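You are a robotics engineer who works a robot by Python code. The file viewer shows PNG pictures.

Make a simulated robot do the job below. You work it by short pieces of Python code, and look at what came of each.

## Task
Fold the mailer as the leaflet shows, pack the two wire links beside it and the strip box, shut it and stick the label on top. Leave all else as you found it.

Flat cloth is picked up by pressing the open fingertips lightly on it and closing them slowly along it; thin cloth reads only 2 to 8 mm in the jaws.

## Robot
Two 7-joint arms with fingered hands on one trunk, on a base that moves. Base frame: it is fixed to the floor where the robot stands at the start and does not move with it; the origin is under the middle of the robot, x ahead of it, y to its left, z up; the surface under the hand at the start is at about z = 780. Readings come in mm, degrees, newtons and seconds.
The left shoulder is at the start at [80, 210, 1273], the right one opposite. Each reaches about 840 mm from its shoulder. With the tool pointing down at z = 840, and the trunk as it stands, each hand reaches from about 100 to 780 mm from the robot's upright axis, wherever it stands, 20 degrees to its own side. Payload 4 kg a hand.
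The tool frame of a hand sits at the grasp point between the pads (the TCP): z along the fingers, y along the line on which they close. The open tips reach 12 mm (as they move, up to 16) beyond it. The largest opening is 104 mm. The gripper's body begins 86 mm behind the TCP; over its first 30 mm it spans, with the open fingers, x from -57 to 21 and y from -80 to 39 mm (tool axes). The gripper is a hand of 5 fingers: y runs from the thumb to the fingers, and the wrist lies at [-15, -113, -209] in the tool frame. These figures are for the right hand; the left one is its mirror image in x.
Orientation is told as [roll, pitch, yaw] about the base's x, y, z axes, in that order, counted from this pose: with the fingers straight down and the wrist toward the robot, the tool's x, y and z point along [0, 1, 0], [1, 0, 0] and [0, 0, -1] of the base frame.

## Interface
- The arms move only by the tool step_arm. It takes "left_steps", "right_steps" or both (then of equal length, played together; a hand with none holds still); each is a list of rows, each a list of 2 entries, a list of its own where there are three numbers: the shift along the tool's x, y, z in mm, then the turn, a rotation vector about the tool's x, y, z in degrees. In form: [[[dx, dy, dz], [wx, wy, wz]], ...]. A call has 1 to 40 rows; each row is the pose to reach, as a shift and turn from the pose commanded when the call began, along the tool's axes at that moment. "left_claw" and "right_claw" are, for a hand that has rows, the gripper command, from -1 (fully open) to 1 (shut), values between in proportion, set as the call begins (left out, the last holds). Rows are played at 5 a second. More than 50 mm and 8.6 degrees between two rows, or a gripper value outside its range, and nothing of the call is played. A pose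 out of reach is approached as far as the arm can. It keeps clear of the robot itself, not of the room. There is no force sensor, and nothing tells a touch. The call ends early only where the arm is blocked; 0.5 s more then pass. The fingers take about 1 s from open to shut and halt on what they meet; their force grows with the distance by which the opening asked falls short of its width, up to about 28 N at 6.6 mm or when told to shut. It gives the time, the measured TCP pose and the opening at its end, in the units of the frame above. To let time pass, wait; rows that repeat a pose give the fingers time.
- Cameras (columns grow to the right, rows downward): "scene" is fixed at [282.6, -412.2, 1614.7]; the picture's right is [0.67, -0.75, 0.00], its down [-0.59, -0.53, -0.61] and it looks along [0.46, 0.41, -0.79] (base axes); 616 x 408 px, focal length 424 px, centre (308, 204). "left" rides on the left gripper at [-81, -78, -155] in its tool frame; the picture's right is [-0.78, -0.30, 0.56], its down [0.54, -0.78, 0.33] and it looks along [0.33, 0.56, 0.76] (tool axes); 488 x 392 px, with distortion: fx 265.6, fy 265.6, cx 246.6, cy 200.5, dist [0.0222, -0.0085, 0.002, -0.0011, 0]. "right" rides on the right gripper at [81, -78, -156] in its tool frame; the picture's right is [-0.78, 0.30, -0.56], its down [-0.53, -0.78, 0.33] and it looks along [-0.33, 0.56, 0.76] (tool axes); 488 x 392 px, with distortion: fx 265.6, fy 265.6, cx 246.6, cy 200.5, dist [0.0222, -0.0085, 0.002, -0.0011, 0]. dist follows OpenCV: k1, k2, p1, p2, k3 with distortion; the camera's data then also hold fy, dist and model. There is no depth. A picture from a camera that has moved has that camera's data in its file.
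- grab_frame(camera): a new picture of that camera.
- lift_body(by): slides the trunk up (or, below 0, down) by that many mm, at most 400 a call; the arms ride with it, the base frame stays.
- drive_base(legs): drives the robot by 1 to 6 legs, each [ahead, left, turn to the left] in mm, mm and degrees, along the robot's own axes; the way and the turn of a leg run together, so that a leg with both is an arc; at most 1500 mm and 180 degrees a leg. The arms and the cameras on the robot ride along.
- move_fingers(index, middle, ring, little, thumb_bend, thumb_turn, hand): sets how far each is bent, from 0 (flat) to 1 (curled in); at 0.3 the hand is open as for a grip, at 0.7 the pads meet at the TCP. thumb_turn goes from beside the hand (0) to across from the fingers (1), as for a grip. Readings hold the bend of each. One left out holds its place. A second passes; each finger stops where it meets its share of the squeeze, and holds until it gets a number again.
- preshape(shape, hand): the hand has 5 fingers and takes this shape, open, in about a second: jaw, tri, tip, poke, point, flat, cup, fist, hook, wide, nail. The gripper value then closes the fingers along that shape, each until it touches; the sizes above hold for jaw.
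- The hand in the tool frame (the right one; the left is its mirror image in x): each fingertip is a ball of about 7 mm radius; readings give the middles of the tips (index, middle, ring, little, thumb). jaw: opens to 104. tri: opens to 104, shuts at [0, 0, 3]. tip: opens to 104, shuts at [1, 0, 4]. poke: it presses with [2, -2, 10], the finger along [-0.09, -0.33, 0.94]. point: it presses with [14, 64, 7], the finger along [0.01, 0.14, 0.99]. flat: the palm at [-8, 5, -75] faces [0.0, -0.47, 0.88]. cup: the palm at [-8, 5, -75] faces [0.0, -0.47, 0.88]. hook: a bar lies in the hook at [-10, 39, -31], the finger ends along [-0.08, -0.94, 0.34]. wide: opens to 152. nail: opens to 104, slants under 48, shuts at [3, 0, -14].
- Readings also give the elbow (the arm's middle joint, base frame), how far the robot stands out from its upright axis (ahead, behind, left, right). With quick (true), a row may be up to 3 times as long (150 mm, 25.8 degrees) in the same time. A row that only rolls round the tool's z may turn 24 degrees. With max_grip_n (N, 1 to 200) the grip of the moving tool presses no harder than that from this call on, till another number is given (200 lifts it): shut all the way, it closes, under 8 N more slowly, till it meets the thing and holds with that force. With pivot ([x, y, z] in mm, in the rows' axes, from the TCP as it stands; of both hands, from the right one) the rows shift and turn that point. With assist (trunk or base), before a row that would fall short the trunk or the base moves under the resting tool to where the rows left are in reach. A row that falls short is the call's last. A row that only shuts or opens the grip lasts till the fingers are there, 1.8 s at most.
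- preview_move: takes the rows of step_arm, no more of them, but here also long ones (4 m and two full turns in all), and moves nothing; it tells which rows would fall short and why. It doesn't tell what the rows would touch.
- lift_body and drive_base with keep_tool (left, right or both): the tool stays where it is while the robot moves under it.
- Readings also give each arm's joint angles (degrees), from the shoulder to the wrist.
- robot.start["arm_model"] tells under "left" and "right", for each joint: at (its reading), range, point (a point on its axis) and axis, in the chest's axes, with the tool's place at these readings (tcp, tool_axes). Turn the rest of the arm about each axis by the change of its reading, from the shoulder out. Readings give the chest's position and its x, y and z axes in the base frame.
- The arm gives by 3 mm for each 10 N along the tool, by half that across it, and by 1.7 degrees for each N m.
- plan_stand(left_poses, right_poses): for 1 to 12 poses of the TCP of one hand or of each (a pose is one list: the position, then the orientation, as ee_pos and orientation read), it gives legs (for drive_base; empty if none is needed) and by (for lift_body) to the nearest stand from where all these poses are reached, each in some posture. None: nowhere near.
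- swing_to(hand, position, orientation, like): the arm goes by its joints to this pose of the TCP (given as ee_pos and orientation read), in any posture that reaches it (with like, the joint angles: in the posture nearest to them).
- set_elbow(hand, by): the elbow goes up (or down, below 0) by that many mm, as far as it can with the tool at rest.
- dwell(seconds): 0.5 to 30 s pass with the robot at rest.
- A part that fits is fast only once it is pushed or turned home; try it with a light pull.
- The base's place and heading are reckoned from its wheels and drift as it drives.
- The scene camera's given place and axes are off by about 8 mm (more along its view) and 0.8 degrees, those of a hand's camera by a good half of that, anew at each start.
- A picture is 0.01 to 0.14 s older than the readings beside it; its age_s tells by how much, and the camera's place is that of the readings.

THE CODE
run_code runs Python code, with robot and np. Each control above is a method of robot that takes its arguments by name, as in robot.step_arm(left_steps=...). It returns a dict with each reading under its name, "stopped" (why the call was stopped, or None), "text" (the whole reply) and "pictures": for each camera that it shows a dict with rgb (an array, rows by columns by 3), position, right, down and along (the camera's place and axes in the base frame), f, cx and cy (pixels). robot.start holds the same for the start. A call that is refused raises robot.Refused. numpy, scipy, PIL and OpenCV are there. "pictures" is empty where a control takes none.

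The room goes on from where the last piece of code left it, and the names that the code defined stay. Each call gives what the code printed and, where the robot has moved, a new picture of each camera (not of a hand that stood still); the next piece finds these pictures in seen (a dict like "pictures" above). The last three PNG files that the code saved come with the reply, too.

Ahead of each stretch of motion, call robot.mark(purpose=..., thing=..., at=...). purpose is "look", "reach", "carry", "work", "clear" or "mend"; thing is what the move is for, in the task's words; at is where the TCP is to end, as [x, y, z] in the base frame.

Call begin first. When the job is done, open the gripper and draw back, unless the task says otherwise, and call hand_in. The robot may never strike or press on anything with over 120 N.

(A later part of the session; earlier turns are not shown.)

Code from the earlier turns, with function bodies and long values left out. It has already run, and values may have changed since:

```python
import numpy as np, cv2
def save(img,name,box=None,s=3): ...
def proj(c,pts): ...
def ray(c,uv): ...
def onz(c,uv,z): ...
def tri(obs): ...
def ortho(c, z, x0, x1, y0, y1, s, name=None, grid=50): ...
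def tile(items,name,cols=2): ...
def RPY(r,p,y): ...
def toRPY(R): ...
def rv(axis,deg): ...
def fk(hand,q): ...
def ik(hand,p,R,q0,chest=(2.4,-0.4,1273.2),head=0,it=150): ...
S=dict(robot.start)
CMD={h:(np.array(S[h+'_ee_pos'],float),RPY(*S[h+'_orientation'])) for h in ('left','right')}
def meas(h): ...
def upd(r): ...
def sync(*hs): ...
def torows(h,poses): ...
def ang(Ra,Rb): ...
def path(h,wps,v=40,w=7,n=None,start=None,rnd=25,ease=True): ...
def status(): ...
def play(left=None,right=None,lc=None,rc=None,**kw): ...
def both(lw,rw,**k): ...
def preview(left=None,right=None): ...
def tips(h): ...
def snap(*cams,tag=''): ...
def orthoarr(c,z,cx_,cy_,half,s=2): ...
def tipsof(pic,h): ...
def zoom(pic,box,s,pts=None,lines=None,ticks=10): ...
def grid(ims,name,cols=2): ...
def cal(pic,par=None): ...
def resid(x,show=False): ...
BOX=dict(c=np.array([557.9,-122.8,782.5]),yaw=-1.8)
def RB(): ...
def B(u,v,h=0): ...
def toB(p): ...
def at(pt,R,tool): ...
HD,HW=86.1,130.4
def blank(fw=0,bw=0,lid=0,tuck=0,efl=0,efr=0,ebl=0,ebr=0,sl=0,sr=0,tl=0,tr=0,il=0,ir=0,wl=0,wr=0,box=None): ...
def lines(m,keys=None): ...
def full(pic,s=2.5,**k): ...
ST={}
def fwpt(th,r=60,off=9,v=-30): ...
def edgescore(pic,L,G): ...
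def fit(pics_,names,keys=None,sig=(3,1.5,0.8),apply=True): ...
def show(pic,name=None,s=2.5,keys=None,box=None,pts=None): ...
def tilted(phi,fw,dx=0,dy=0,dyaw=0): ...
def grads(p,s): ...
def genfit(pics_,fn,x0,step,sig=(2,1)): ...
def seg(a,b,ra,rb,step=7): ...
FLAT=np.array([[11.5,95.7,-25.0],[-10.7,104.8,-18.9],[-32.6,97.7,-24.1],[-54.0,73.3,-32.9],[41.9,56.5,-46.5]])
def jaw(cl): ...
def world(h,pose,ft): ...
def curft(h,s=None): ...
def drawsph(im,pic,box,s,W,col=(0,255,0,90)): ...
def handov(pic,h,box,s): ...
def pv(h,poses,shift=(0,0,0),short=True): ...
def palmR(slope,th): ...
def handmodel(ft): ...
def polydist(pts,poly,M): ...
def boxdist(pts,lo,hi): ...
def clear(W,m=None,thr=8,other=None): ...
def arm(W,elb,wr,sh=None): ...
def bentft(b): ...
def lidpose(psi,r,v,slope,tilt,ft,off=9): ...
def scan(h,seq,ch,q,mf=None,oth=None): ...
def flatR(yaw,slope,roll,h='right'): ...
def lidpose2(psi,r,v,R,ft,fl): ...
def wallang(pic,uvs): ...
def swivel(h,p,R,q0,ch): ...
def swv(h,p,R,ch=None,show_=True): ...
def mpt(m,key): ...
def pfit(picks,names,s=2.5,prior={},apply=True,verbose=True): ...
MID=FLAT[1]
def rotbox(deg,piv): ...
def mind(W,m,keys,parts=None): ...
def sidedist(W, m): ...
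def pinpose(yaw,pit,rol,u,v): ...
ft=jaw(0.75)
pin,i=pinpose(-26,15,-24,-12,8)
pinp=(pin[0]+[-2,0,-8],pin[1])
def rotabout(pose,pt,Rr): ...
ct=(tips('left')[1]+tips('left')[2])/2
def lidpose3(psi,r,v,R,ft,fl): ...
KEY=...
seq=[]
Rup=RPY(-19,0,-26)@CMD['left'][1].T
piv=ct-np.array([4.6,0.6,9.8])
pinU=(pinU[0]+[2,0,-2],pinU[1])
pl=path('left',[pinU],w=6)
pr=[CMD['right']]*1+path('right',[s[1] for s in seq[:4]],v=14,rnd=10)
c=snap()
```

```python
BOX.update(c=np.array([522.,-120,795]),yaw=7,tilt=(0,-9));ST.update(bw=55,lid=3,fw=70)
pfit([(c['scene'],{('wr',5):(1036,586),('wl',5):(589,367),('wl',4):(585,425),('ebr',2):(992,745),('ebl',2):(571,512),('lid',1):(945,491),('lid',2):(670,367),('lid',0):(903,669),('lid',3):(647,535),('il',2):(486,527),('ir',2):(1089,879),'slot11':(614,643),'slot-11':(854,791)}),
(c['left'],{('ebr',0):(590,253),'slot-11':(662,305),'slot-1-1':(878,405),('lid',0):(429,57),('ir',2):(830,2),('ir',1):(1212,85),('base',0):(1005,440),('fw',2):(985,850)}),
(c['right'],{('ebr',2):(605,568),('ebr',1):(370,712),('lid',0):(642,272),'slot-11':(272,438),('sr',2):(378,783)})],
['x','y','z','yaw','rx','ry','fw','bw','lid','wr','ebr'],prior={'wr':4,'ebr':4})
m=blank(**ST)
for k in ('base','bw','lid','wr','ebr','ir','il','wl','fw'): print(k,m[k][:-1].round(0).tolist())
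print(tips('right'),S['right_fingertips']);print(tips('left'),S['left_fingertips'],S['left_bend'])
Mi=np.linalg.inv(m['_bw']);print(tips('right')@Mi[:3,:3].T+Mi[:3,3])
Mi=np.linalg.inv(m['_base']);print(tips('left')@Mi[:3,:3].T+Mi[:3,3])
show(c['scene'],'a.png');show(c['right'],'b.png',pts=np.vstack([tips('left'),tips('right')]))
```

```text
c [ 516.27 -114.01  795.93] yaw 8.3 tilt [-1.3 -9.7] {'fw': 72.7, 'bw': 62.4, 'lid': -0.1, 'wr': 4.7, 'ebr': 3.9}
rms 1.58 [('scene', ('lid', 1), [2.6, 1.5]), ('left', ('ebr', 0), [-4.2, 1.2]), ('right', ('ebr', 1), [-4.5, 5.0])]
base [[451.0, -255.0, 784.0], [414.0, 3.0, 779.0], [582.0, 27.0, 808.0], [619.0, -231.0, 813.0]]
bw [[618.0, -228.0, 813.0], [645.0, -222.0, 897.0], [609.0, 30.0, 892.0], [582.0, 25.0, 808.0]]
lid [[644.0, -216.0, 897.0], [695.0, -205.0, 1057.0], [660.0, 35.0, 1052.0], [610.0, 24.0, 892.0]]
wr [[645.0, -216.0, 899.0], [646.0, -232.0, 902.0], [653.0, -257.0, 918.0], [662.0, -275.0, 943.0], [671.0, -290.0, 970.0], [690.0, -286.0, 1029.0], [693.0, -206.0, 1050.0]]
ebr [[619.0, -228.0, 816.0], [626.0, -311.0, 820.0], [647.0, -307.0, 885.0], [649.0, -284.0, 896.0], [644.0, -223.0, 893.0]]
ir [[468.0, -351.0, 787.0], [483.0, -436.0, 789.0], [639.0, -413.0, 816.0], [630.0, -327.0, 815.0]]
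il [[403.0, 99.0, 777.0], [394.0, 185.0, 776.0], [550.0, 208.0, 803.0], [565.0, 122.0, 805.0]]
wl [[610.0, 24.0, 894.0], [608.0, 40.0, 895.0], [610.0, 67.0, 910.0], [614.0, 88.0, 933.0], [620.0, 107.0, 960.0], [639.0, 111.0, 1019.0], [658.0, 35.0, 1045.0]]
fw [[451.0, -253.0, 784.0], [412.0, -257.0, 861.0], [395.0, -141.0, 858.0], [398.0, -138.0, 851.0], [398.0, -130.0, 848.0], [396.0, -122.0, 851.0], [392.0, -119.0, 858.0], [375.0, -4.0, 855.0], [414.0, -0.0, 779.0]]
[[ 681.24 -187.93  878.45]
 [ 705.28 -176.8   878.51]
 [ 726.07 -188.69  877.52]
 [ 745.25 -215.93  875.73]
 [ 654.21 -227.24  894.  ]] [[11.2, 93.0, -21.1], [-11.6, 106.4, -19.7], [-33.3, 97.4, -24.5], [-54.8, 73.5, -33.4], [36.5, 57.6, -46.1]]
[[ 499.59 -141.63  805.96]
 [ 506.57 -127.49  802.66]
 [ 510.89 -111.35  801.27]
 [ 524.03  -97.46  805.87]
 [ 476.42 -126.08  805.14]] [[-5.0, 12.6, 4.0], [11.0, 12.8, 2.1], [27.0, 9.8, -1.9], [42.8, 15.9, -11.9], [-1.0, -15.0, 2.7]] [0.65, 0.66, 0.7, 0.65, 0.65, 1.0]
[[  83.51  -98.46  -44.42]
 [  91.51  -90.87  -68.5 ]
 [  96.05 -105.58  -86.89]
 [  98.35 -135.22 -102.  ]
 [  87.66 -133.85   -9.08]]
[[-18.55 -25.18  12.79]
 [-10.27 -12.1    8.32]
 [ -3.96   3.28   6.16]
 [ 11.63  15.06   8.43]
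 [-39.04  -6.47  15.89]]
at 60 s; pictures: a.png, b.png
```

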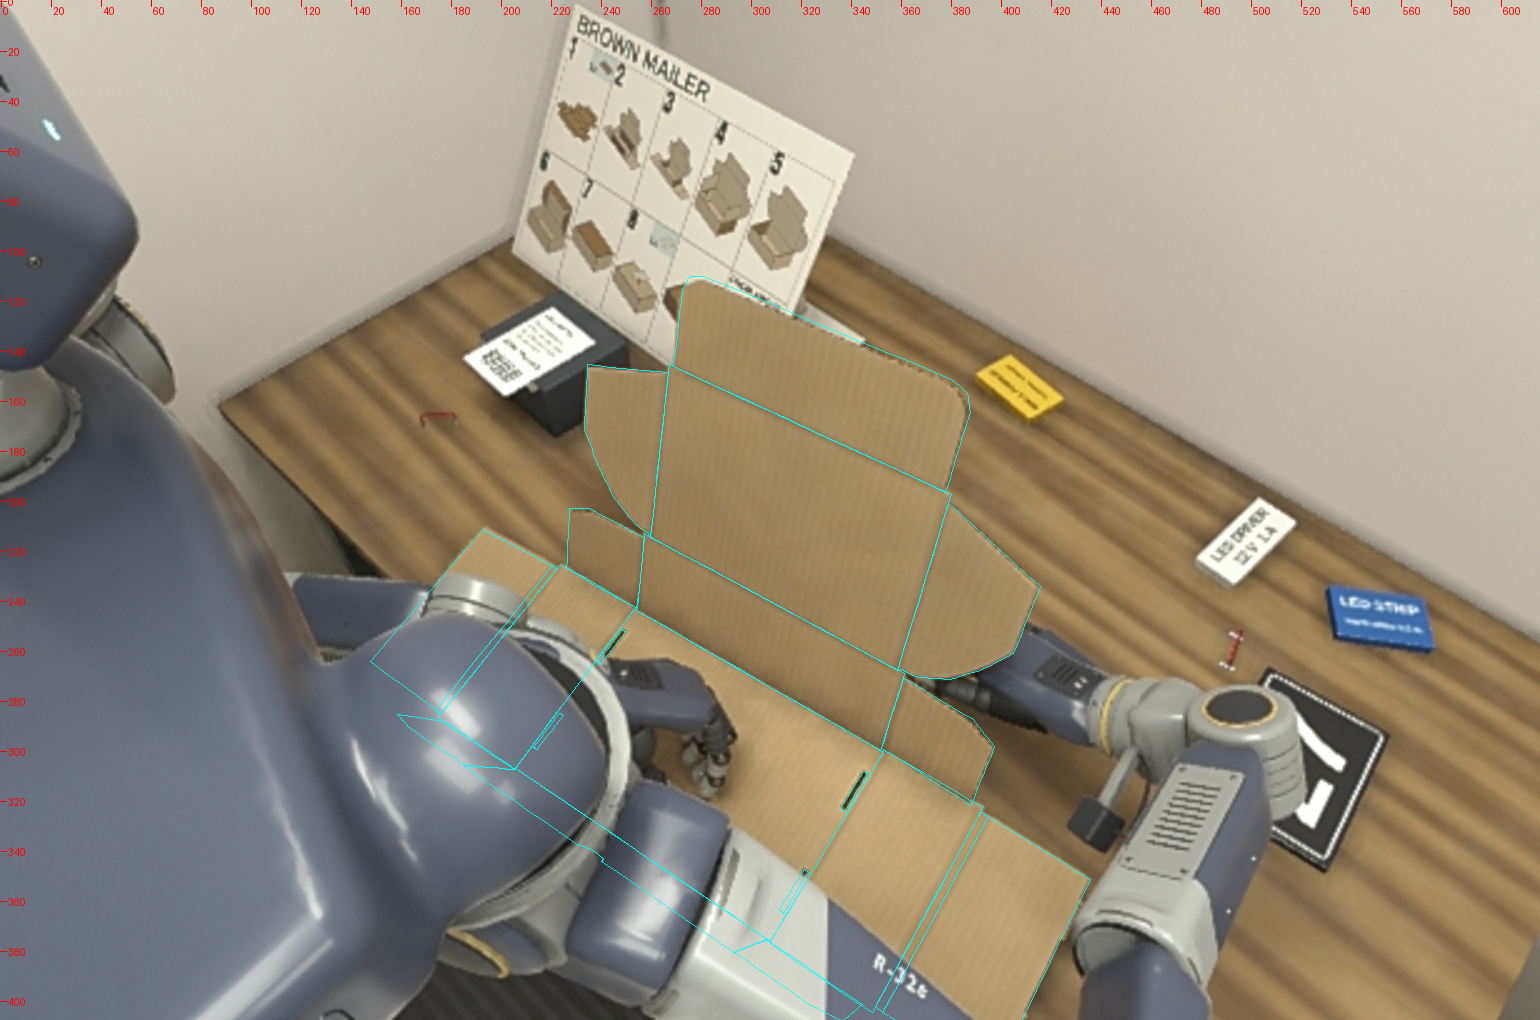

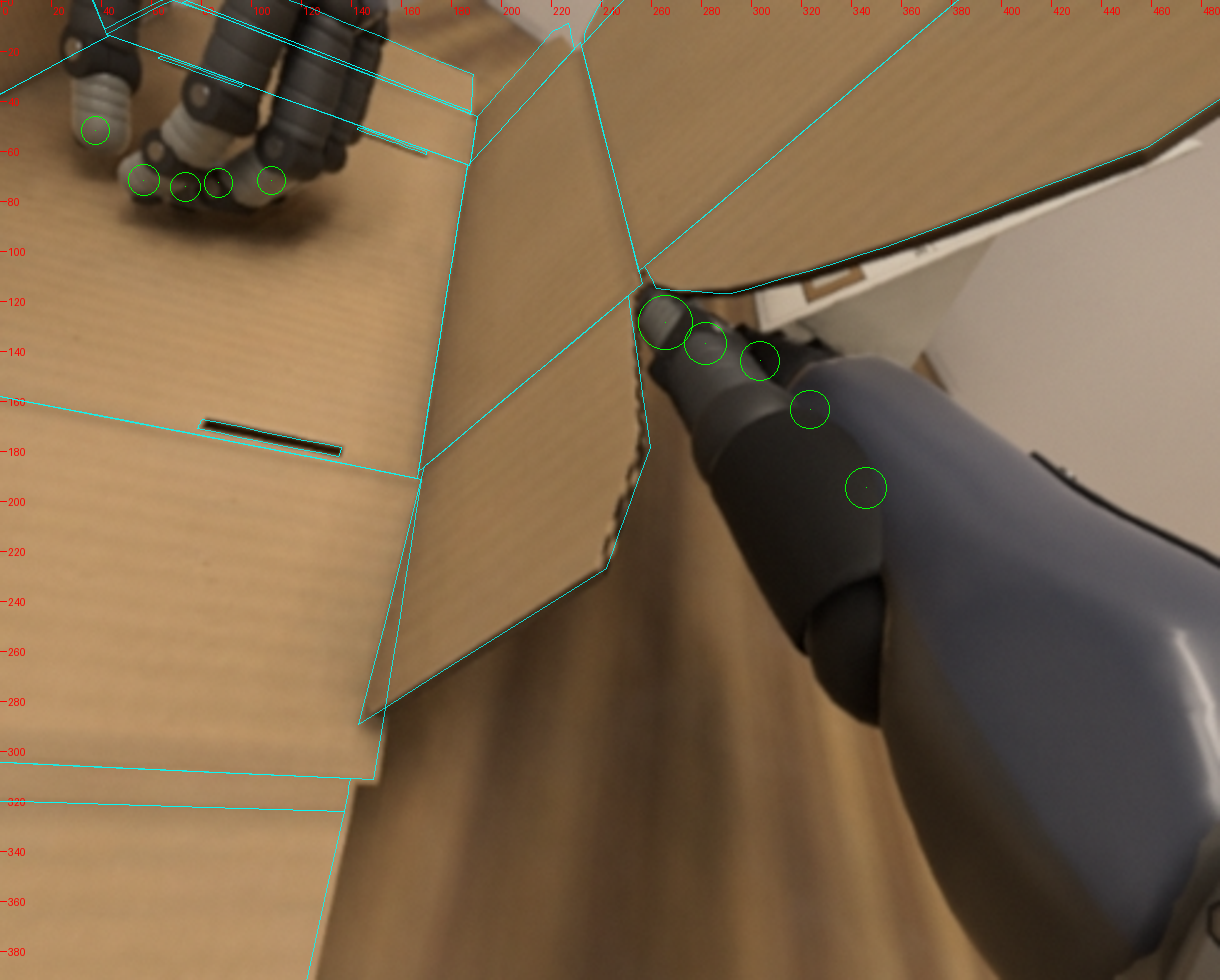

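```python
BOX.update(c=np.array([517.,-114.5,782.5]),yaw=7.5,tilt=(0,0));ST.update(wr=3,ebr=2,lid=0,fw=75)
TH=np.array([36.5,57.6,-46.1])
def thpose(psi,yw,sl,ro,r=87):
    Rw=RB()@rv([0,1,0],-psi)
    return at(B(HD,0,0)+Rw@np.array([r,-134,-8]),flatR(yw,sl,ro),TH)
print(CMD['right'][0]+CMD['right'][1]@TH,[np.round(thpose(a,86,9,8)[0]+thpose(a,86,9,8)[1]@TH) for a in (65,75,90,100)])
pr=path('right',[thpose(72,86,9,8),thpose(85,87,9,9),thpose(100,87,9,10)],v=10,rnd=8)
robot.mark(purpose='work',thing='mailer back wall',at=[float(a) for a in pr[-1][0]])
play(right=pr);status();print(toB(tips('left')),toB(tips('right')))
c=snap()
ST.update(bw=97)
fit([c['scene'],c['left'],c['right']],['x','y','yaw','bw'],keys=['bw','lid','tuck','wr','wl','ebr','ebl','il','ir','slot-11','slot-1-1'])
show(c['scene'],'a.png');show(c['left'],'b.png');show(c['right'],'c.png')
```

```text
[ 656.29 -226.54  899.  ] [array([ 663., -230.,  858.]), array([ 650., -232.,  864.]), array([ 628., -235.,  870.]), array([ 613., -237.,  870.])]
left [ 488.7 -131.6  802.4] [-18.7  -1.4 -25.7] err [ 3.5 -0.1 12.2] dang [-0.3 -1.4  0.3] gap 13.8 q [-76.6, -4.0, 9.7, 112.8, -12.7, -68.8, 47.7] elb [309.9, 249.3, 874.5]
right [ 633.6 -277.   803.3] [ 10.7 -18.6  81.7] err [-1.1  1.6  1.3] dang [ 0.1  0.3 -0.3] gap 0.1 q [74.4, 67.1, -104.9, 69.8, 130.5, -78.7, -95.5] elb [378.0, -484.3, 1060.4]
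t 62.5 chest [243.7, -2.0, 1172.6] [241.4, -2.4, 0.3]
[[-23.   -25.22  18.02]
 [-14.31 -13.63  13.04]
 [ -2.     0.15  10.62]
 [  7.35  15.12  17.84]
 [-43.78  -6.6   17.3 ]] [[ 109.59  -96.59   72.08]
 [ 134.84  -88.68   71.04]
 [ 153.83 -103.14   68.82]
 [ 170.16 -131.77   67.85]
 [  73.69 -132.74   91.33]]
fit [ 516.22 -115.36  782.5 ] 8.39 {'fw': 75, 'bw': np.float64(103.3), 'lid': 0, 'wr': 3, 'ebr': 2}
at 62 s; pictures: scene, right, left, a.png, b.png, c.png
```

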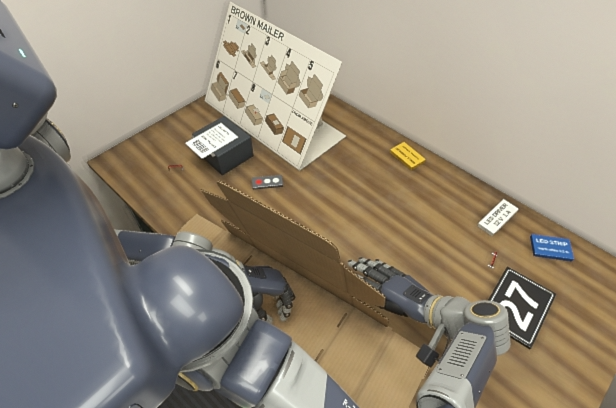

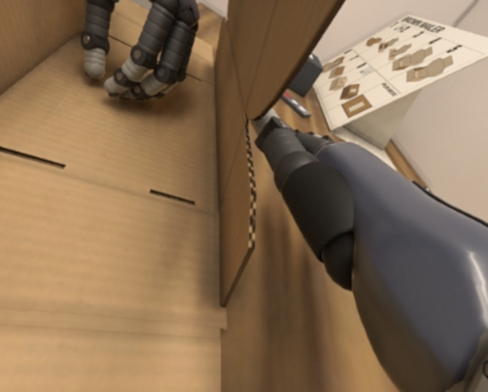

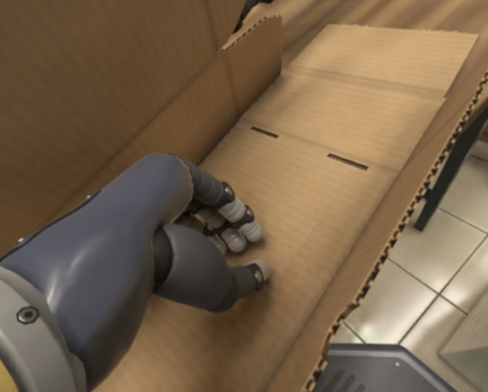

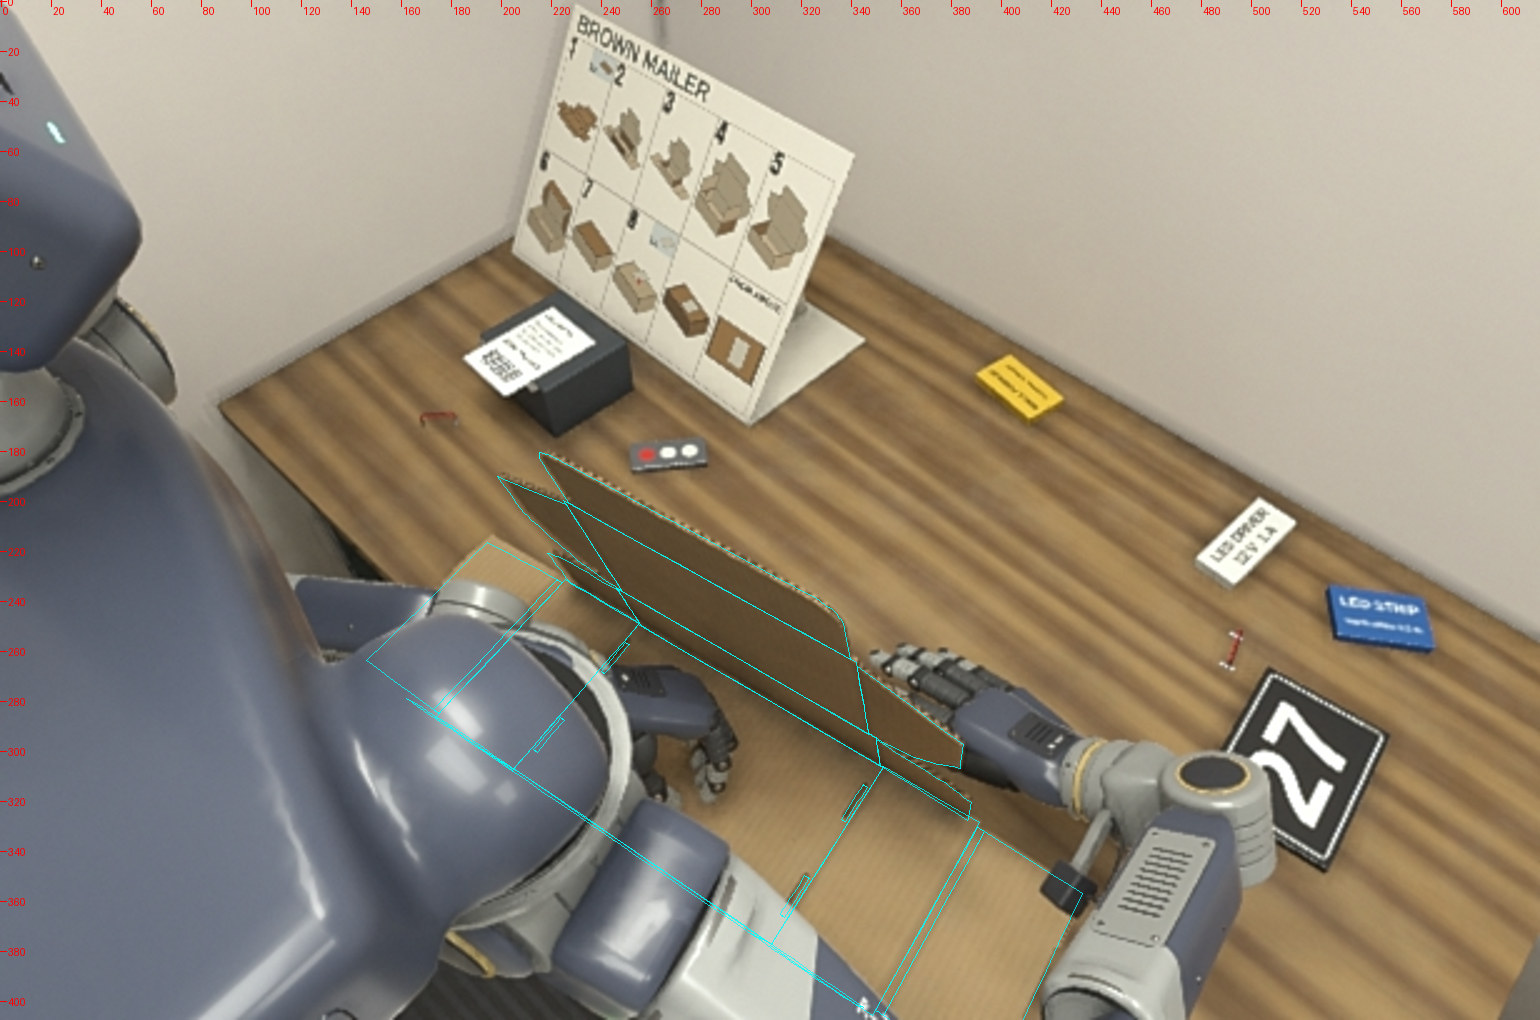

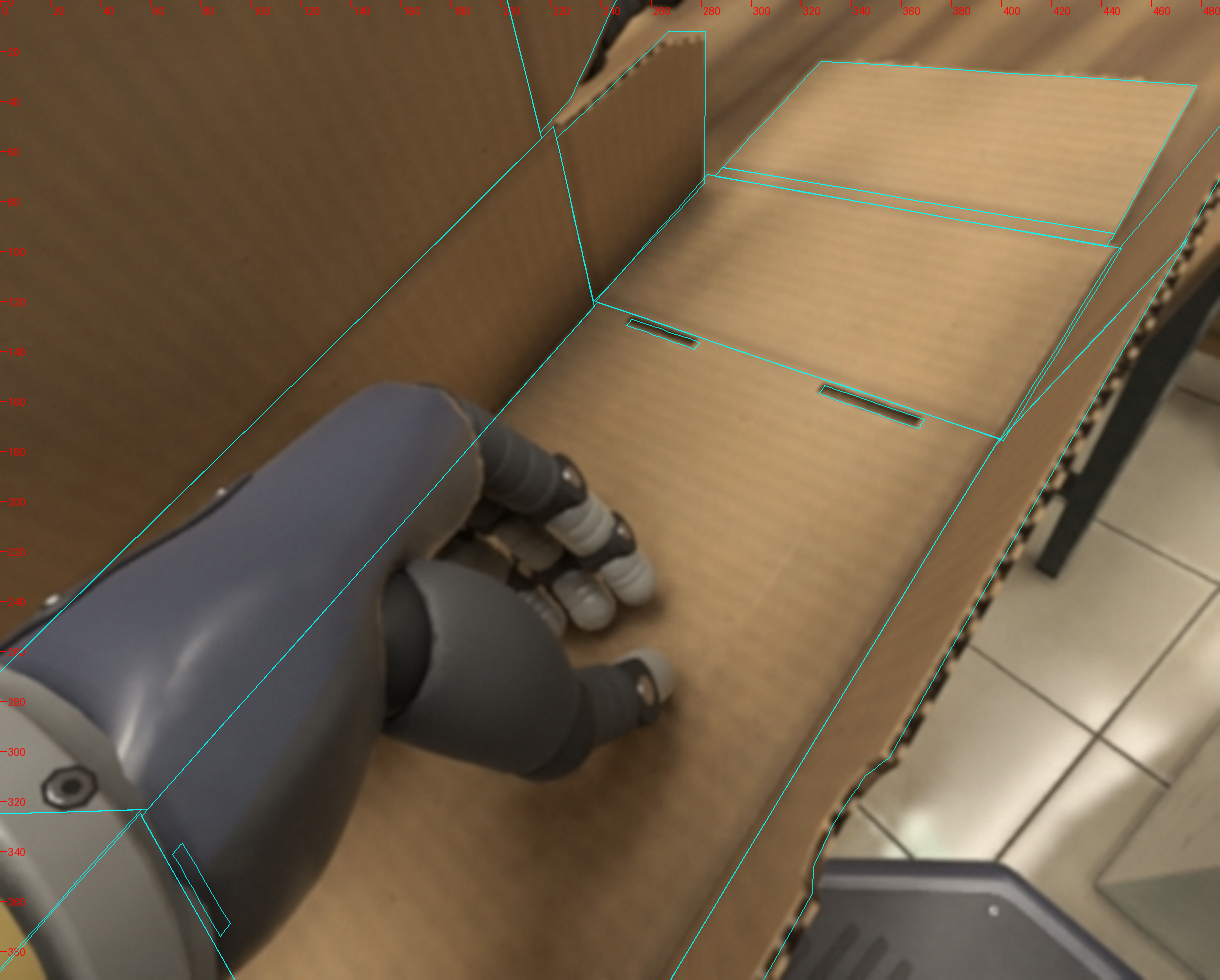

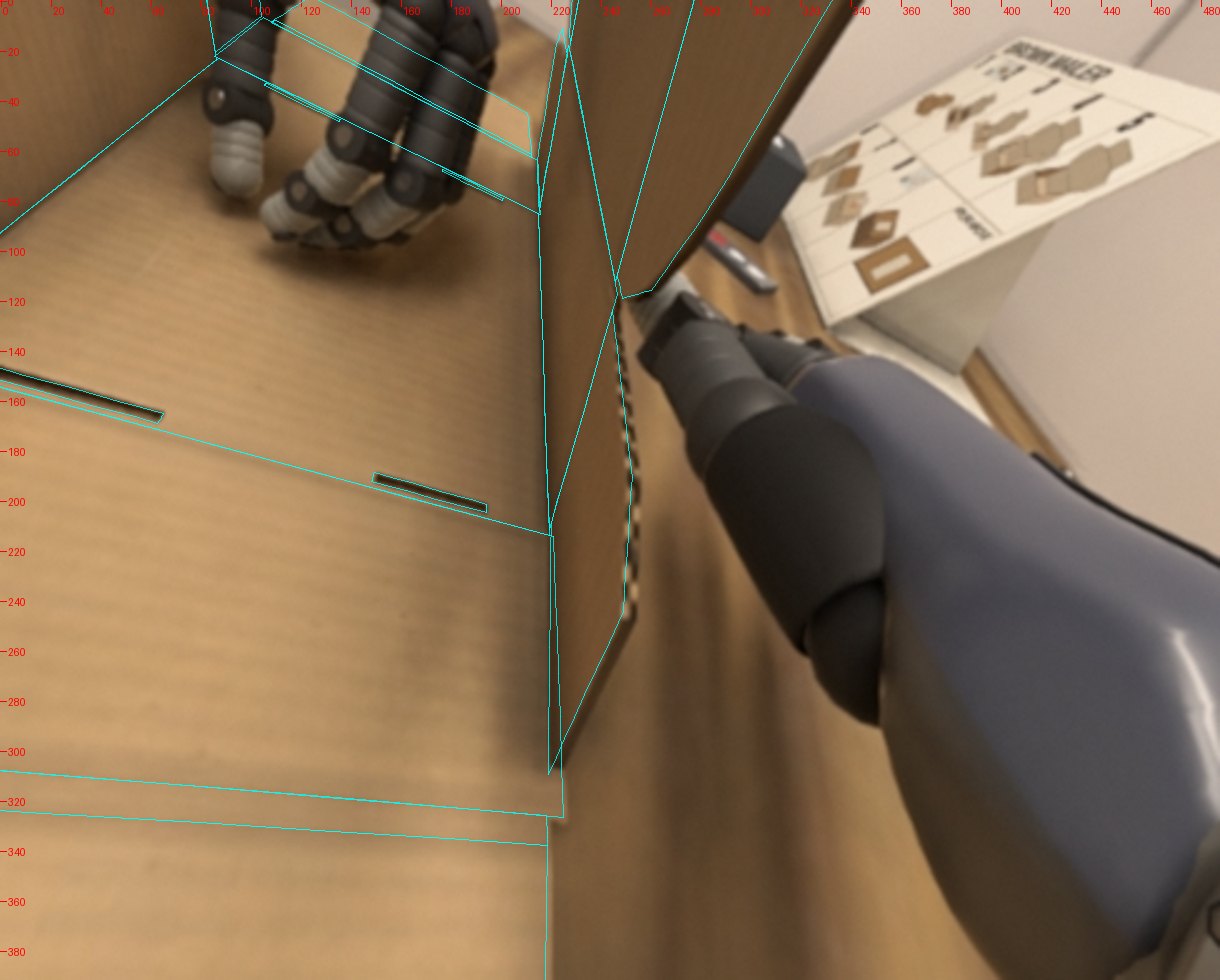

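```python
ST.update(wr=1,ebr=0)
ftl=curft('left');pm,Rm_=meas('left');ring=tips('left')[2]
for ro,pi,yw in ((-19,-10,-26),(-24,-15,-26),(-24,-20,-20),(-19,-22,-15),(-28,-18,-20),(-15,-25,-10),(-30,-20,-10),(-22,-26,-10)):
    pose=rotabout((pm,Rm_),ring,RPY(ro,pi,yw)@Rm_.T)
    W=world('left',pose,ftl)
    fwlim=max([a for a in range(30,80,2) if sidedist.__call__ and mind(W,blank(fw=a),['fw','efl'])>0 and all(mind(W,blank(fw=b),['fw','efl'])>0 for b in range(30,a,6))] or [0])
    print(ro,pi,yw,[round(sidedist(W,blank(fw=75,bw=b,lid=2))) for b in (120,125,130,134)],'fw max',fwlim,np.round(toB(pose[0]+ftl*[-1,1,1]@pose[1].T)[:,2]))
```

```text
-19 -10 -26 [5, -4, -22, -32] fw max 78 [18. 13. 11. 18. 13.]
-24 -15 -26 [8, -1, -14, -27] fw max 78 [20. 14. 11. 16. 12.]
-24 -20 -20 [16, 7, -2, -10] fw max 76 [19. 14. 11. 16.  9.]
-19 -22 -15 [23, 13, 3, -5] fw max 66 [16. 12. 11. 17.  6.]
-28 -18 -20 [13, 5, -4, -12] fw max 78 [22. 15. 11. 15. 12.]
-15 -25 -10 [30, 20, 9, 0] fw max 58 [14. 11. 11. 18.  3.]
-30 -20 -10 [22, 13, 4, -6] fw max 68 [22. 15. 11. 14. 12.]
-22 -26 -10 [30, 20, 9, 1] fw max 56 [18. 13. 11. 16.  5.]
at 62 s; pictures: none, as the robot has not moved
```

```python
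pose=rotabout((pm,Rm_),ring,RPY(-28,-22,-12)@Rm_.T)
pinV=(pose[0]+[-3.5,0,-8.5],pose[1])
pl=path('left',[pinV],w=6)
TH=np.array([40,57,-46.3])
pr=path('right',[thpose(110,87,9,10,88),thpose(120,87,9,10,88),thpose(129,87,9,10,88)],v=8,rnd=6)
pr=[CMD['right']]*2+pr
print(pv('left',pl),len(pl),len(pr),clear(world('right',pr[-1],FLAT),blank(fw=70,bw=131)))
robot.mark(purpose='work',thing='mailer back wall',at=[float(a) for a in pr[-1][0]])
play(left=pl,right=pr);status();print(toB(tips('left')),toB(tips('right')))
c=snap()
ST.update(bw=130,fw=66)
fit([c['scene'],c['left'],c['right']],['x','y','yaw','bw','lid'],keys=['bw','lid','tuck','wr','wl','ebr','ebl','il','ir','slot-11','slot-1-1'])
show(c['scene'],'a.png');show(c['left'],'b.png');show(c['right'],'c.png')
```

```text
every row is in reach 6 8 thumb-bw 2, thumb-lid 7, thumb-ebr 2, thumb-wr 1
left [ 488.6 -134.6  798.4] [-28.2 -22.4 -12.3] err [1.9 0.1 7. ] dang [-0.3 -0.4 -0.4] gap 11.7 q [-82.8, -15.6, -0.9, 107.4, -56.6, -52.5, 95.3] elb [308.0, 311.4, 889.9]
right [ 597.6 -283.1  789.7] [ 10.8 -18.5  81.7] err [-0.2  0.6  2. ] dang [-0.   0.4 -0.2] gap 0.1 q [81.4, 65.9, -108.7, 74.3, 128.5, -78.1, -97.7] elb [344.0, -485.1, 1056.3]
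t 64.6 chest [244.1, -1.7, 1172.9] [241.4, -2.4, 0.3]
[[-21.05 -25.17  19.63]
 [-13.   -13.84  13.17]
 [ -0.57  -0.98   9.63]
 [  2.4   19.04  12.96]
 [-39.65 -14.27  11.09]] [[  72.53  -98.25   58.35]
 [  97.9   -90.72   57.25]
 [ 116.67 -105.47   55.01]
 [ 132.38 -134.72   54.67]
 [  38.87 -134.47   75.28]]
fit [ 522.29 -115.43  782.5 ] 7.28 {'fw': 66, 'bw': np.float64(130.0), 'lid': np.float64(-1.9), 'wr': 1, 'ebr': 0}
at 65 s; pictures: scene, right, left, a.png, b.png, c.png
```

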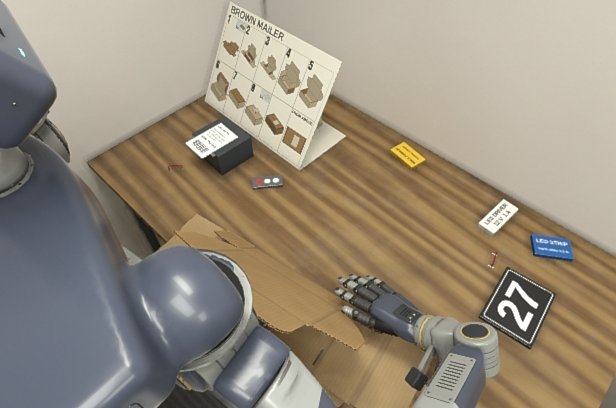

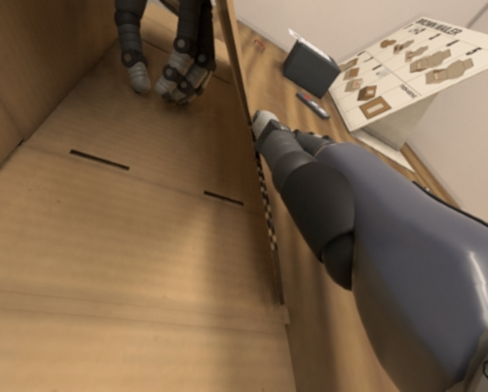

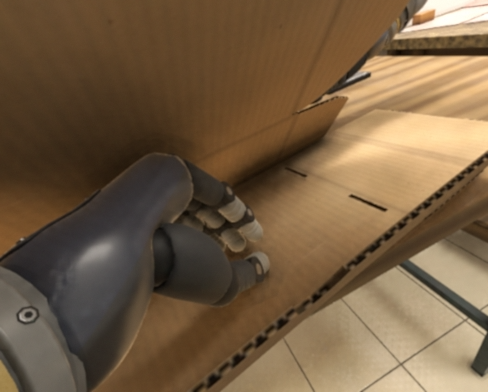

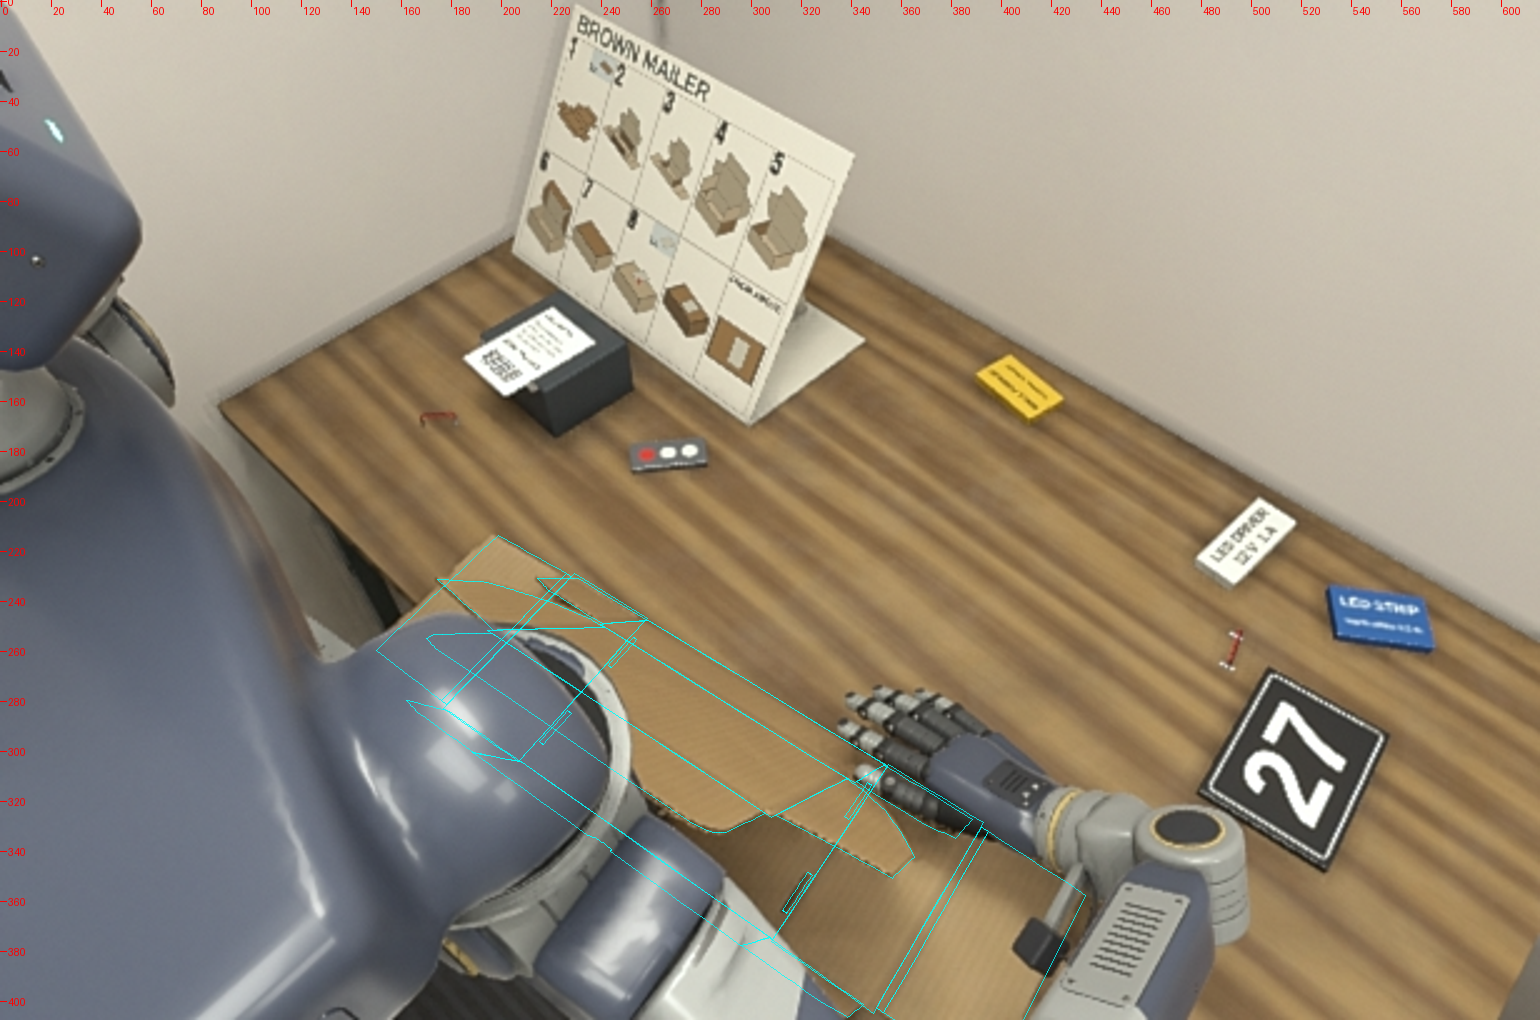

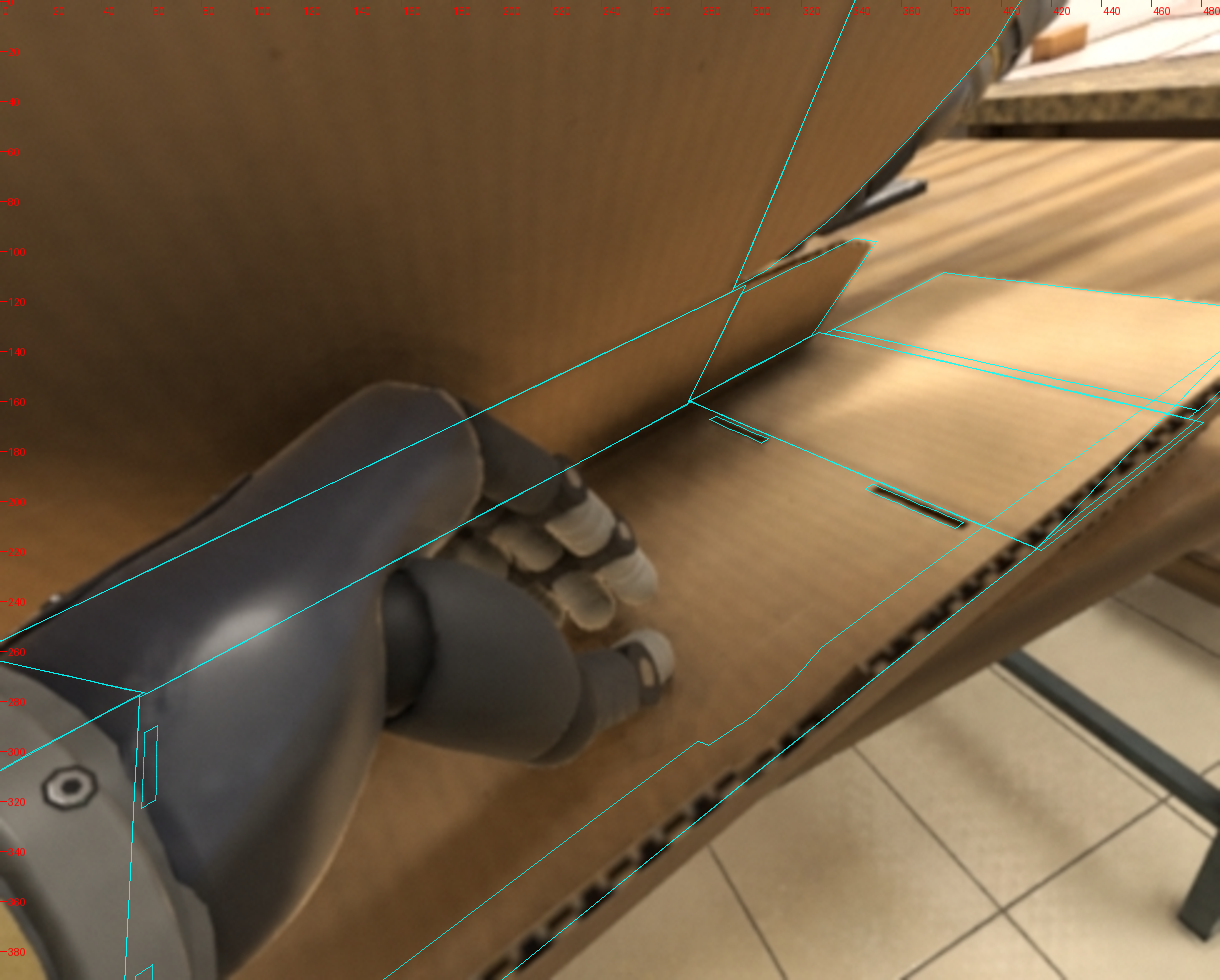

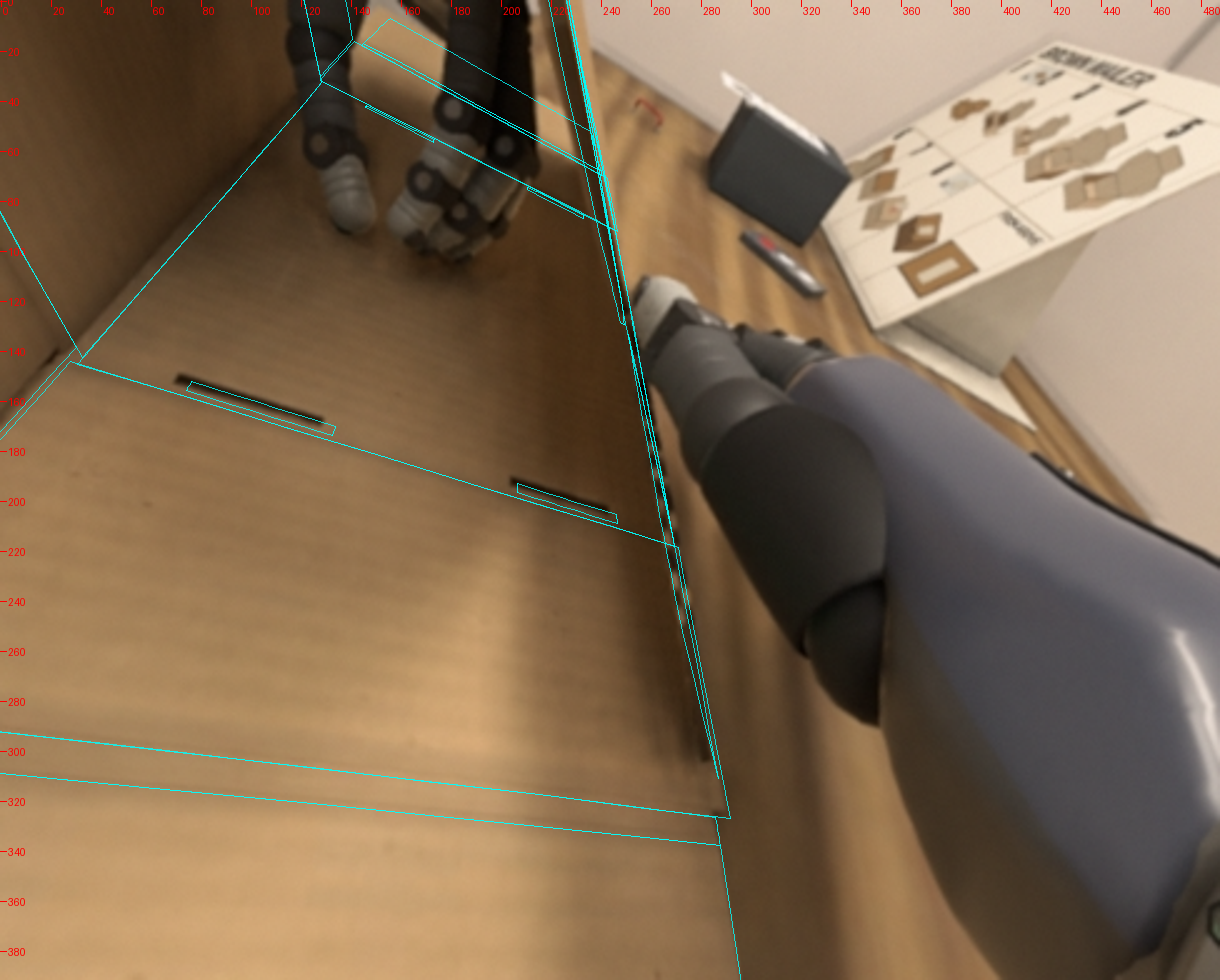

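```python
import inspect
status()
print(BOX, ST)
```

```text
left [ 488.6 -134.6  798.4] [-28.2 -22.4 -12.3] err [1.9 0.1 7. ] dang [-0.3 -0.4 -0.4] gap 11.7 q [-82.8, -15.6, -0.9, 107.4, -56.6, -52.5, 95.3] elb [308.0, 311.4, 889.9]
right [ 597.6 -283.1  789.7] [ 10.8 -18.5  81.7] err [-0.2  0.6  2. ] dang [-0.   0.4 -0.2] gap 0.1 q [81.4, 65.9, -108.7, 74.3, 128.5, -78.1, -97.7] elb [344.0, -485.1, 1056.3]
t 64.6 chest [244.1, -1.7, 1172.9] [241.4, -2.4, 0.3]
{'c': array([ 522.29, -115.43,  782.5 ]), 'yaw': np.float64(7.282943917229555), 'tilt': (0, 0)} {'fw': 66, 'bw': np.float64(129.98148376736364), 'lid': np.float64(-1.924841562595172), 'wr': 1, 'ebr': 0}
at 65 s; pictures: none, as the robot has not moved
```

```python
P=snap(tag='resume')
for k in P: show(P[k],k+'.png',2.5)
```

```text
at 65 s; pictures: scene.png, left.png, right.png
```

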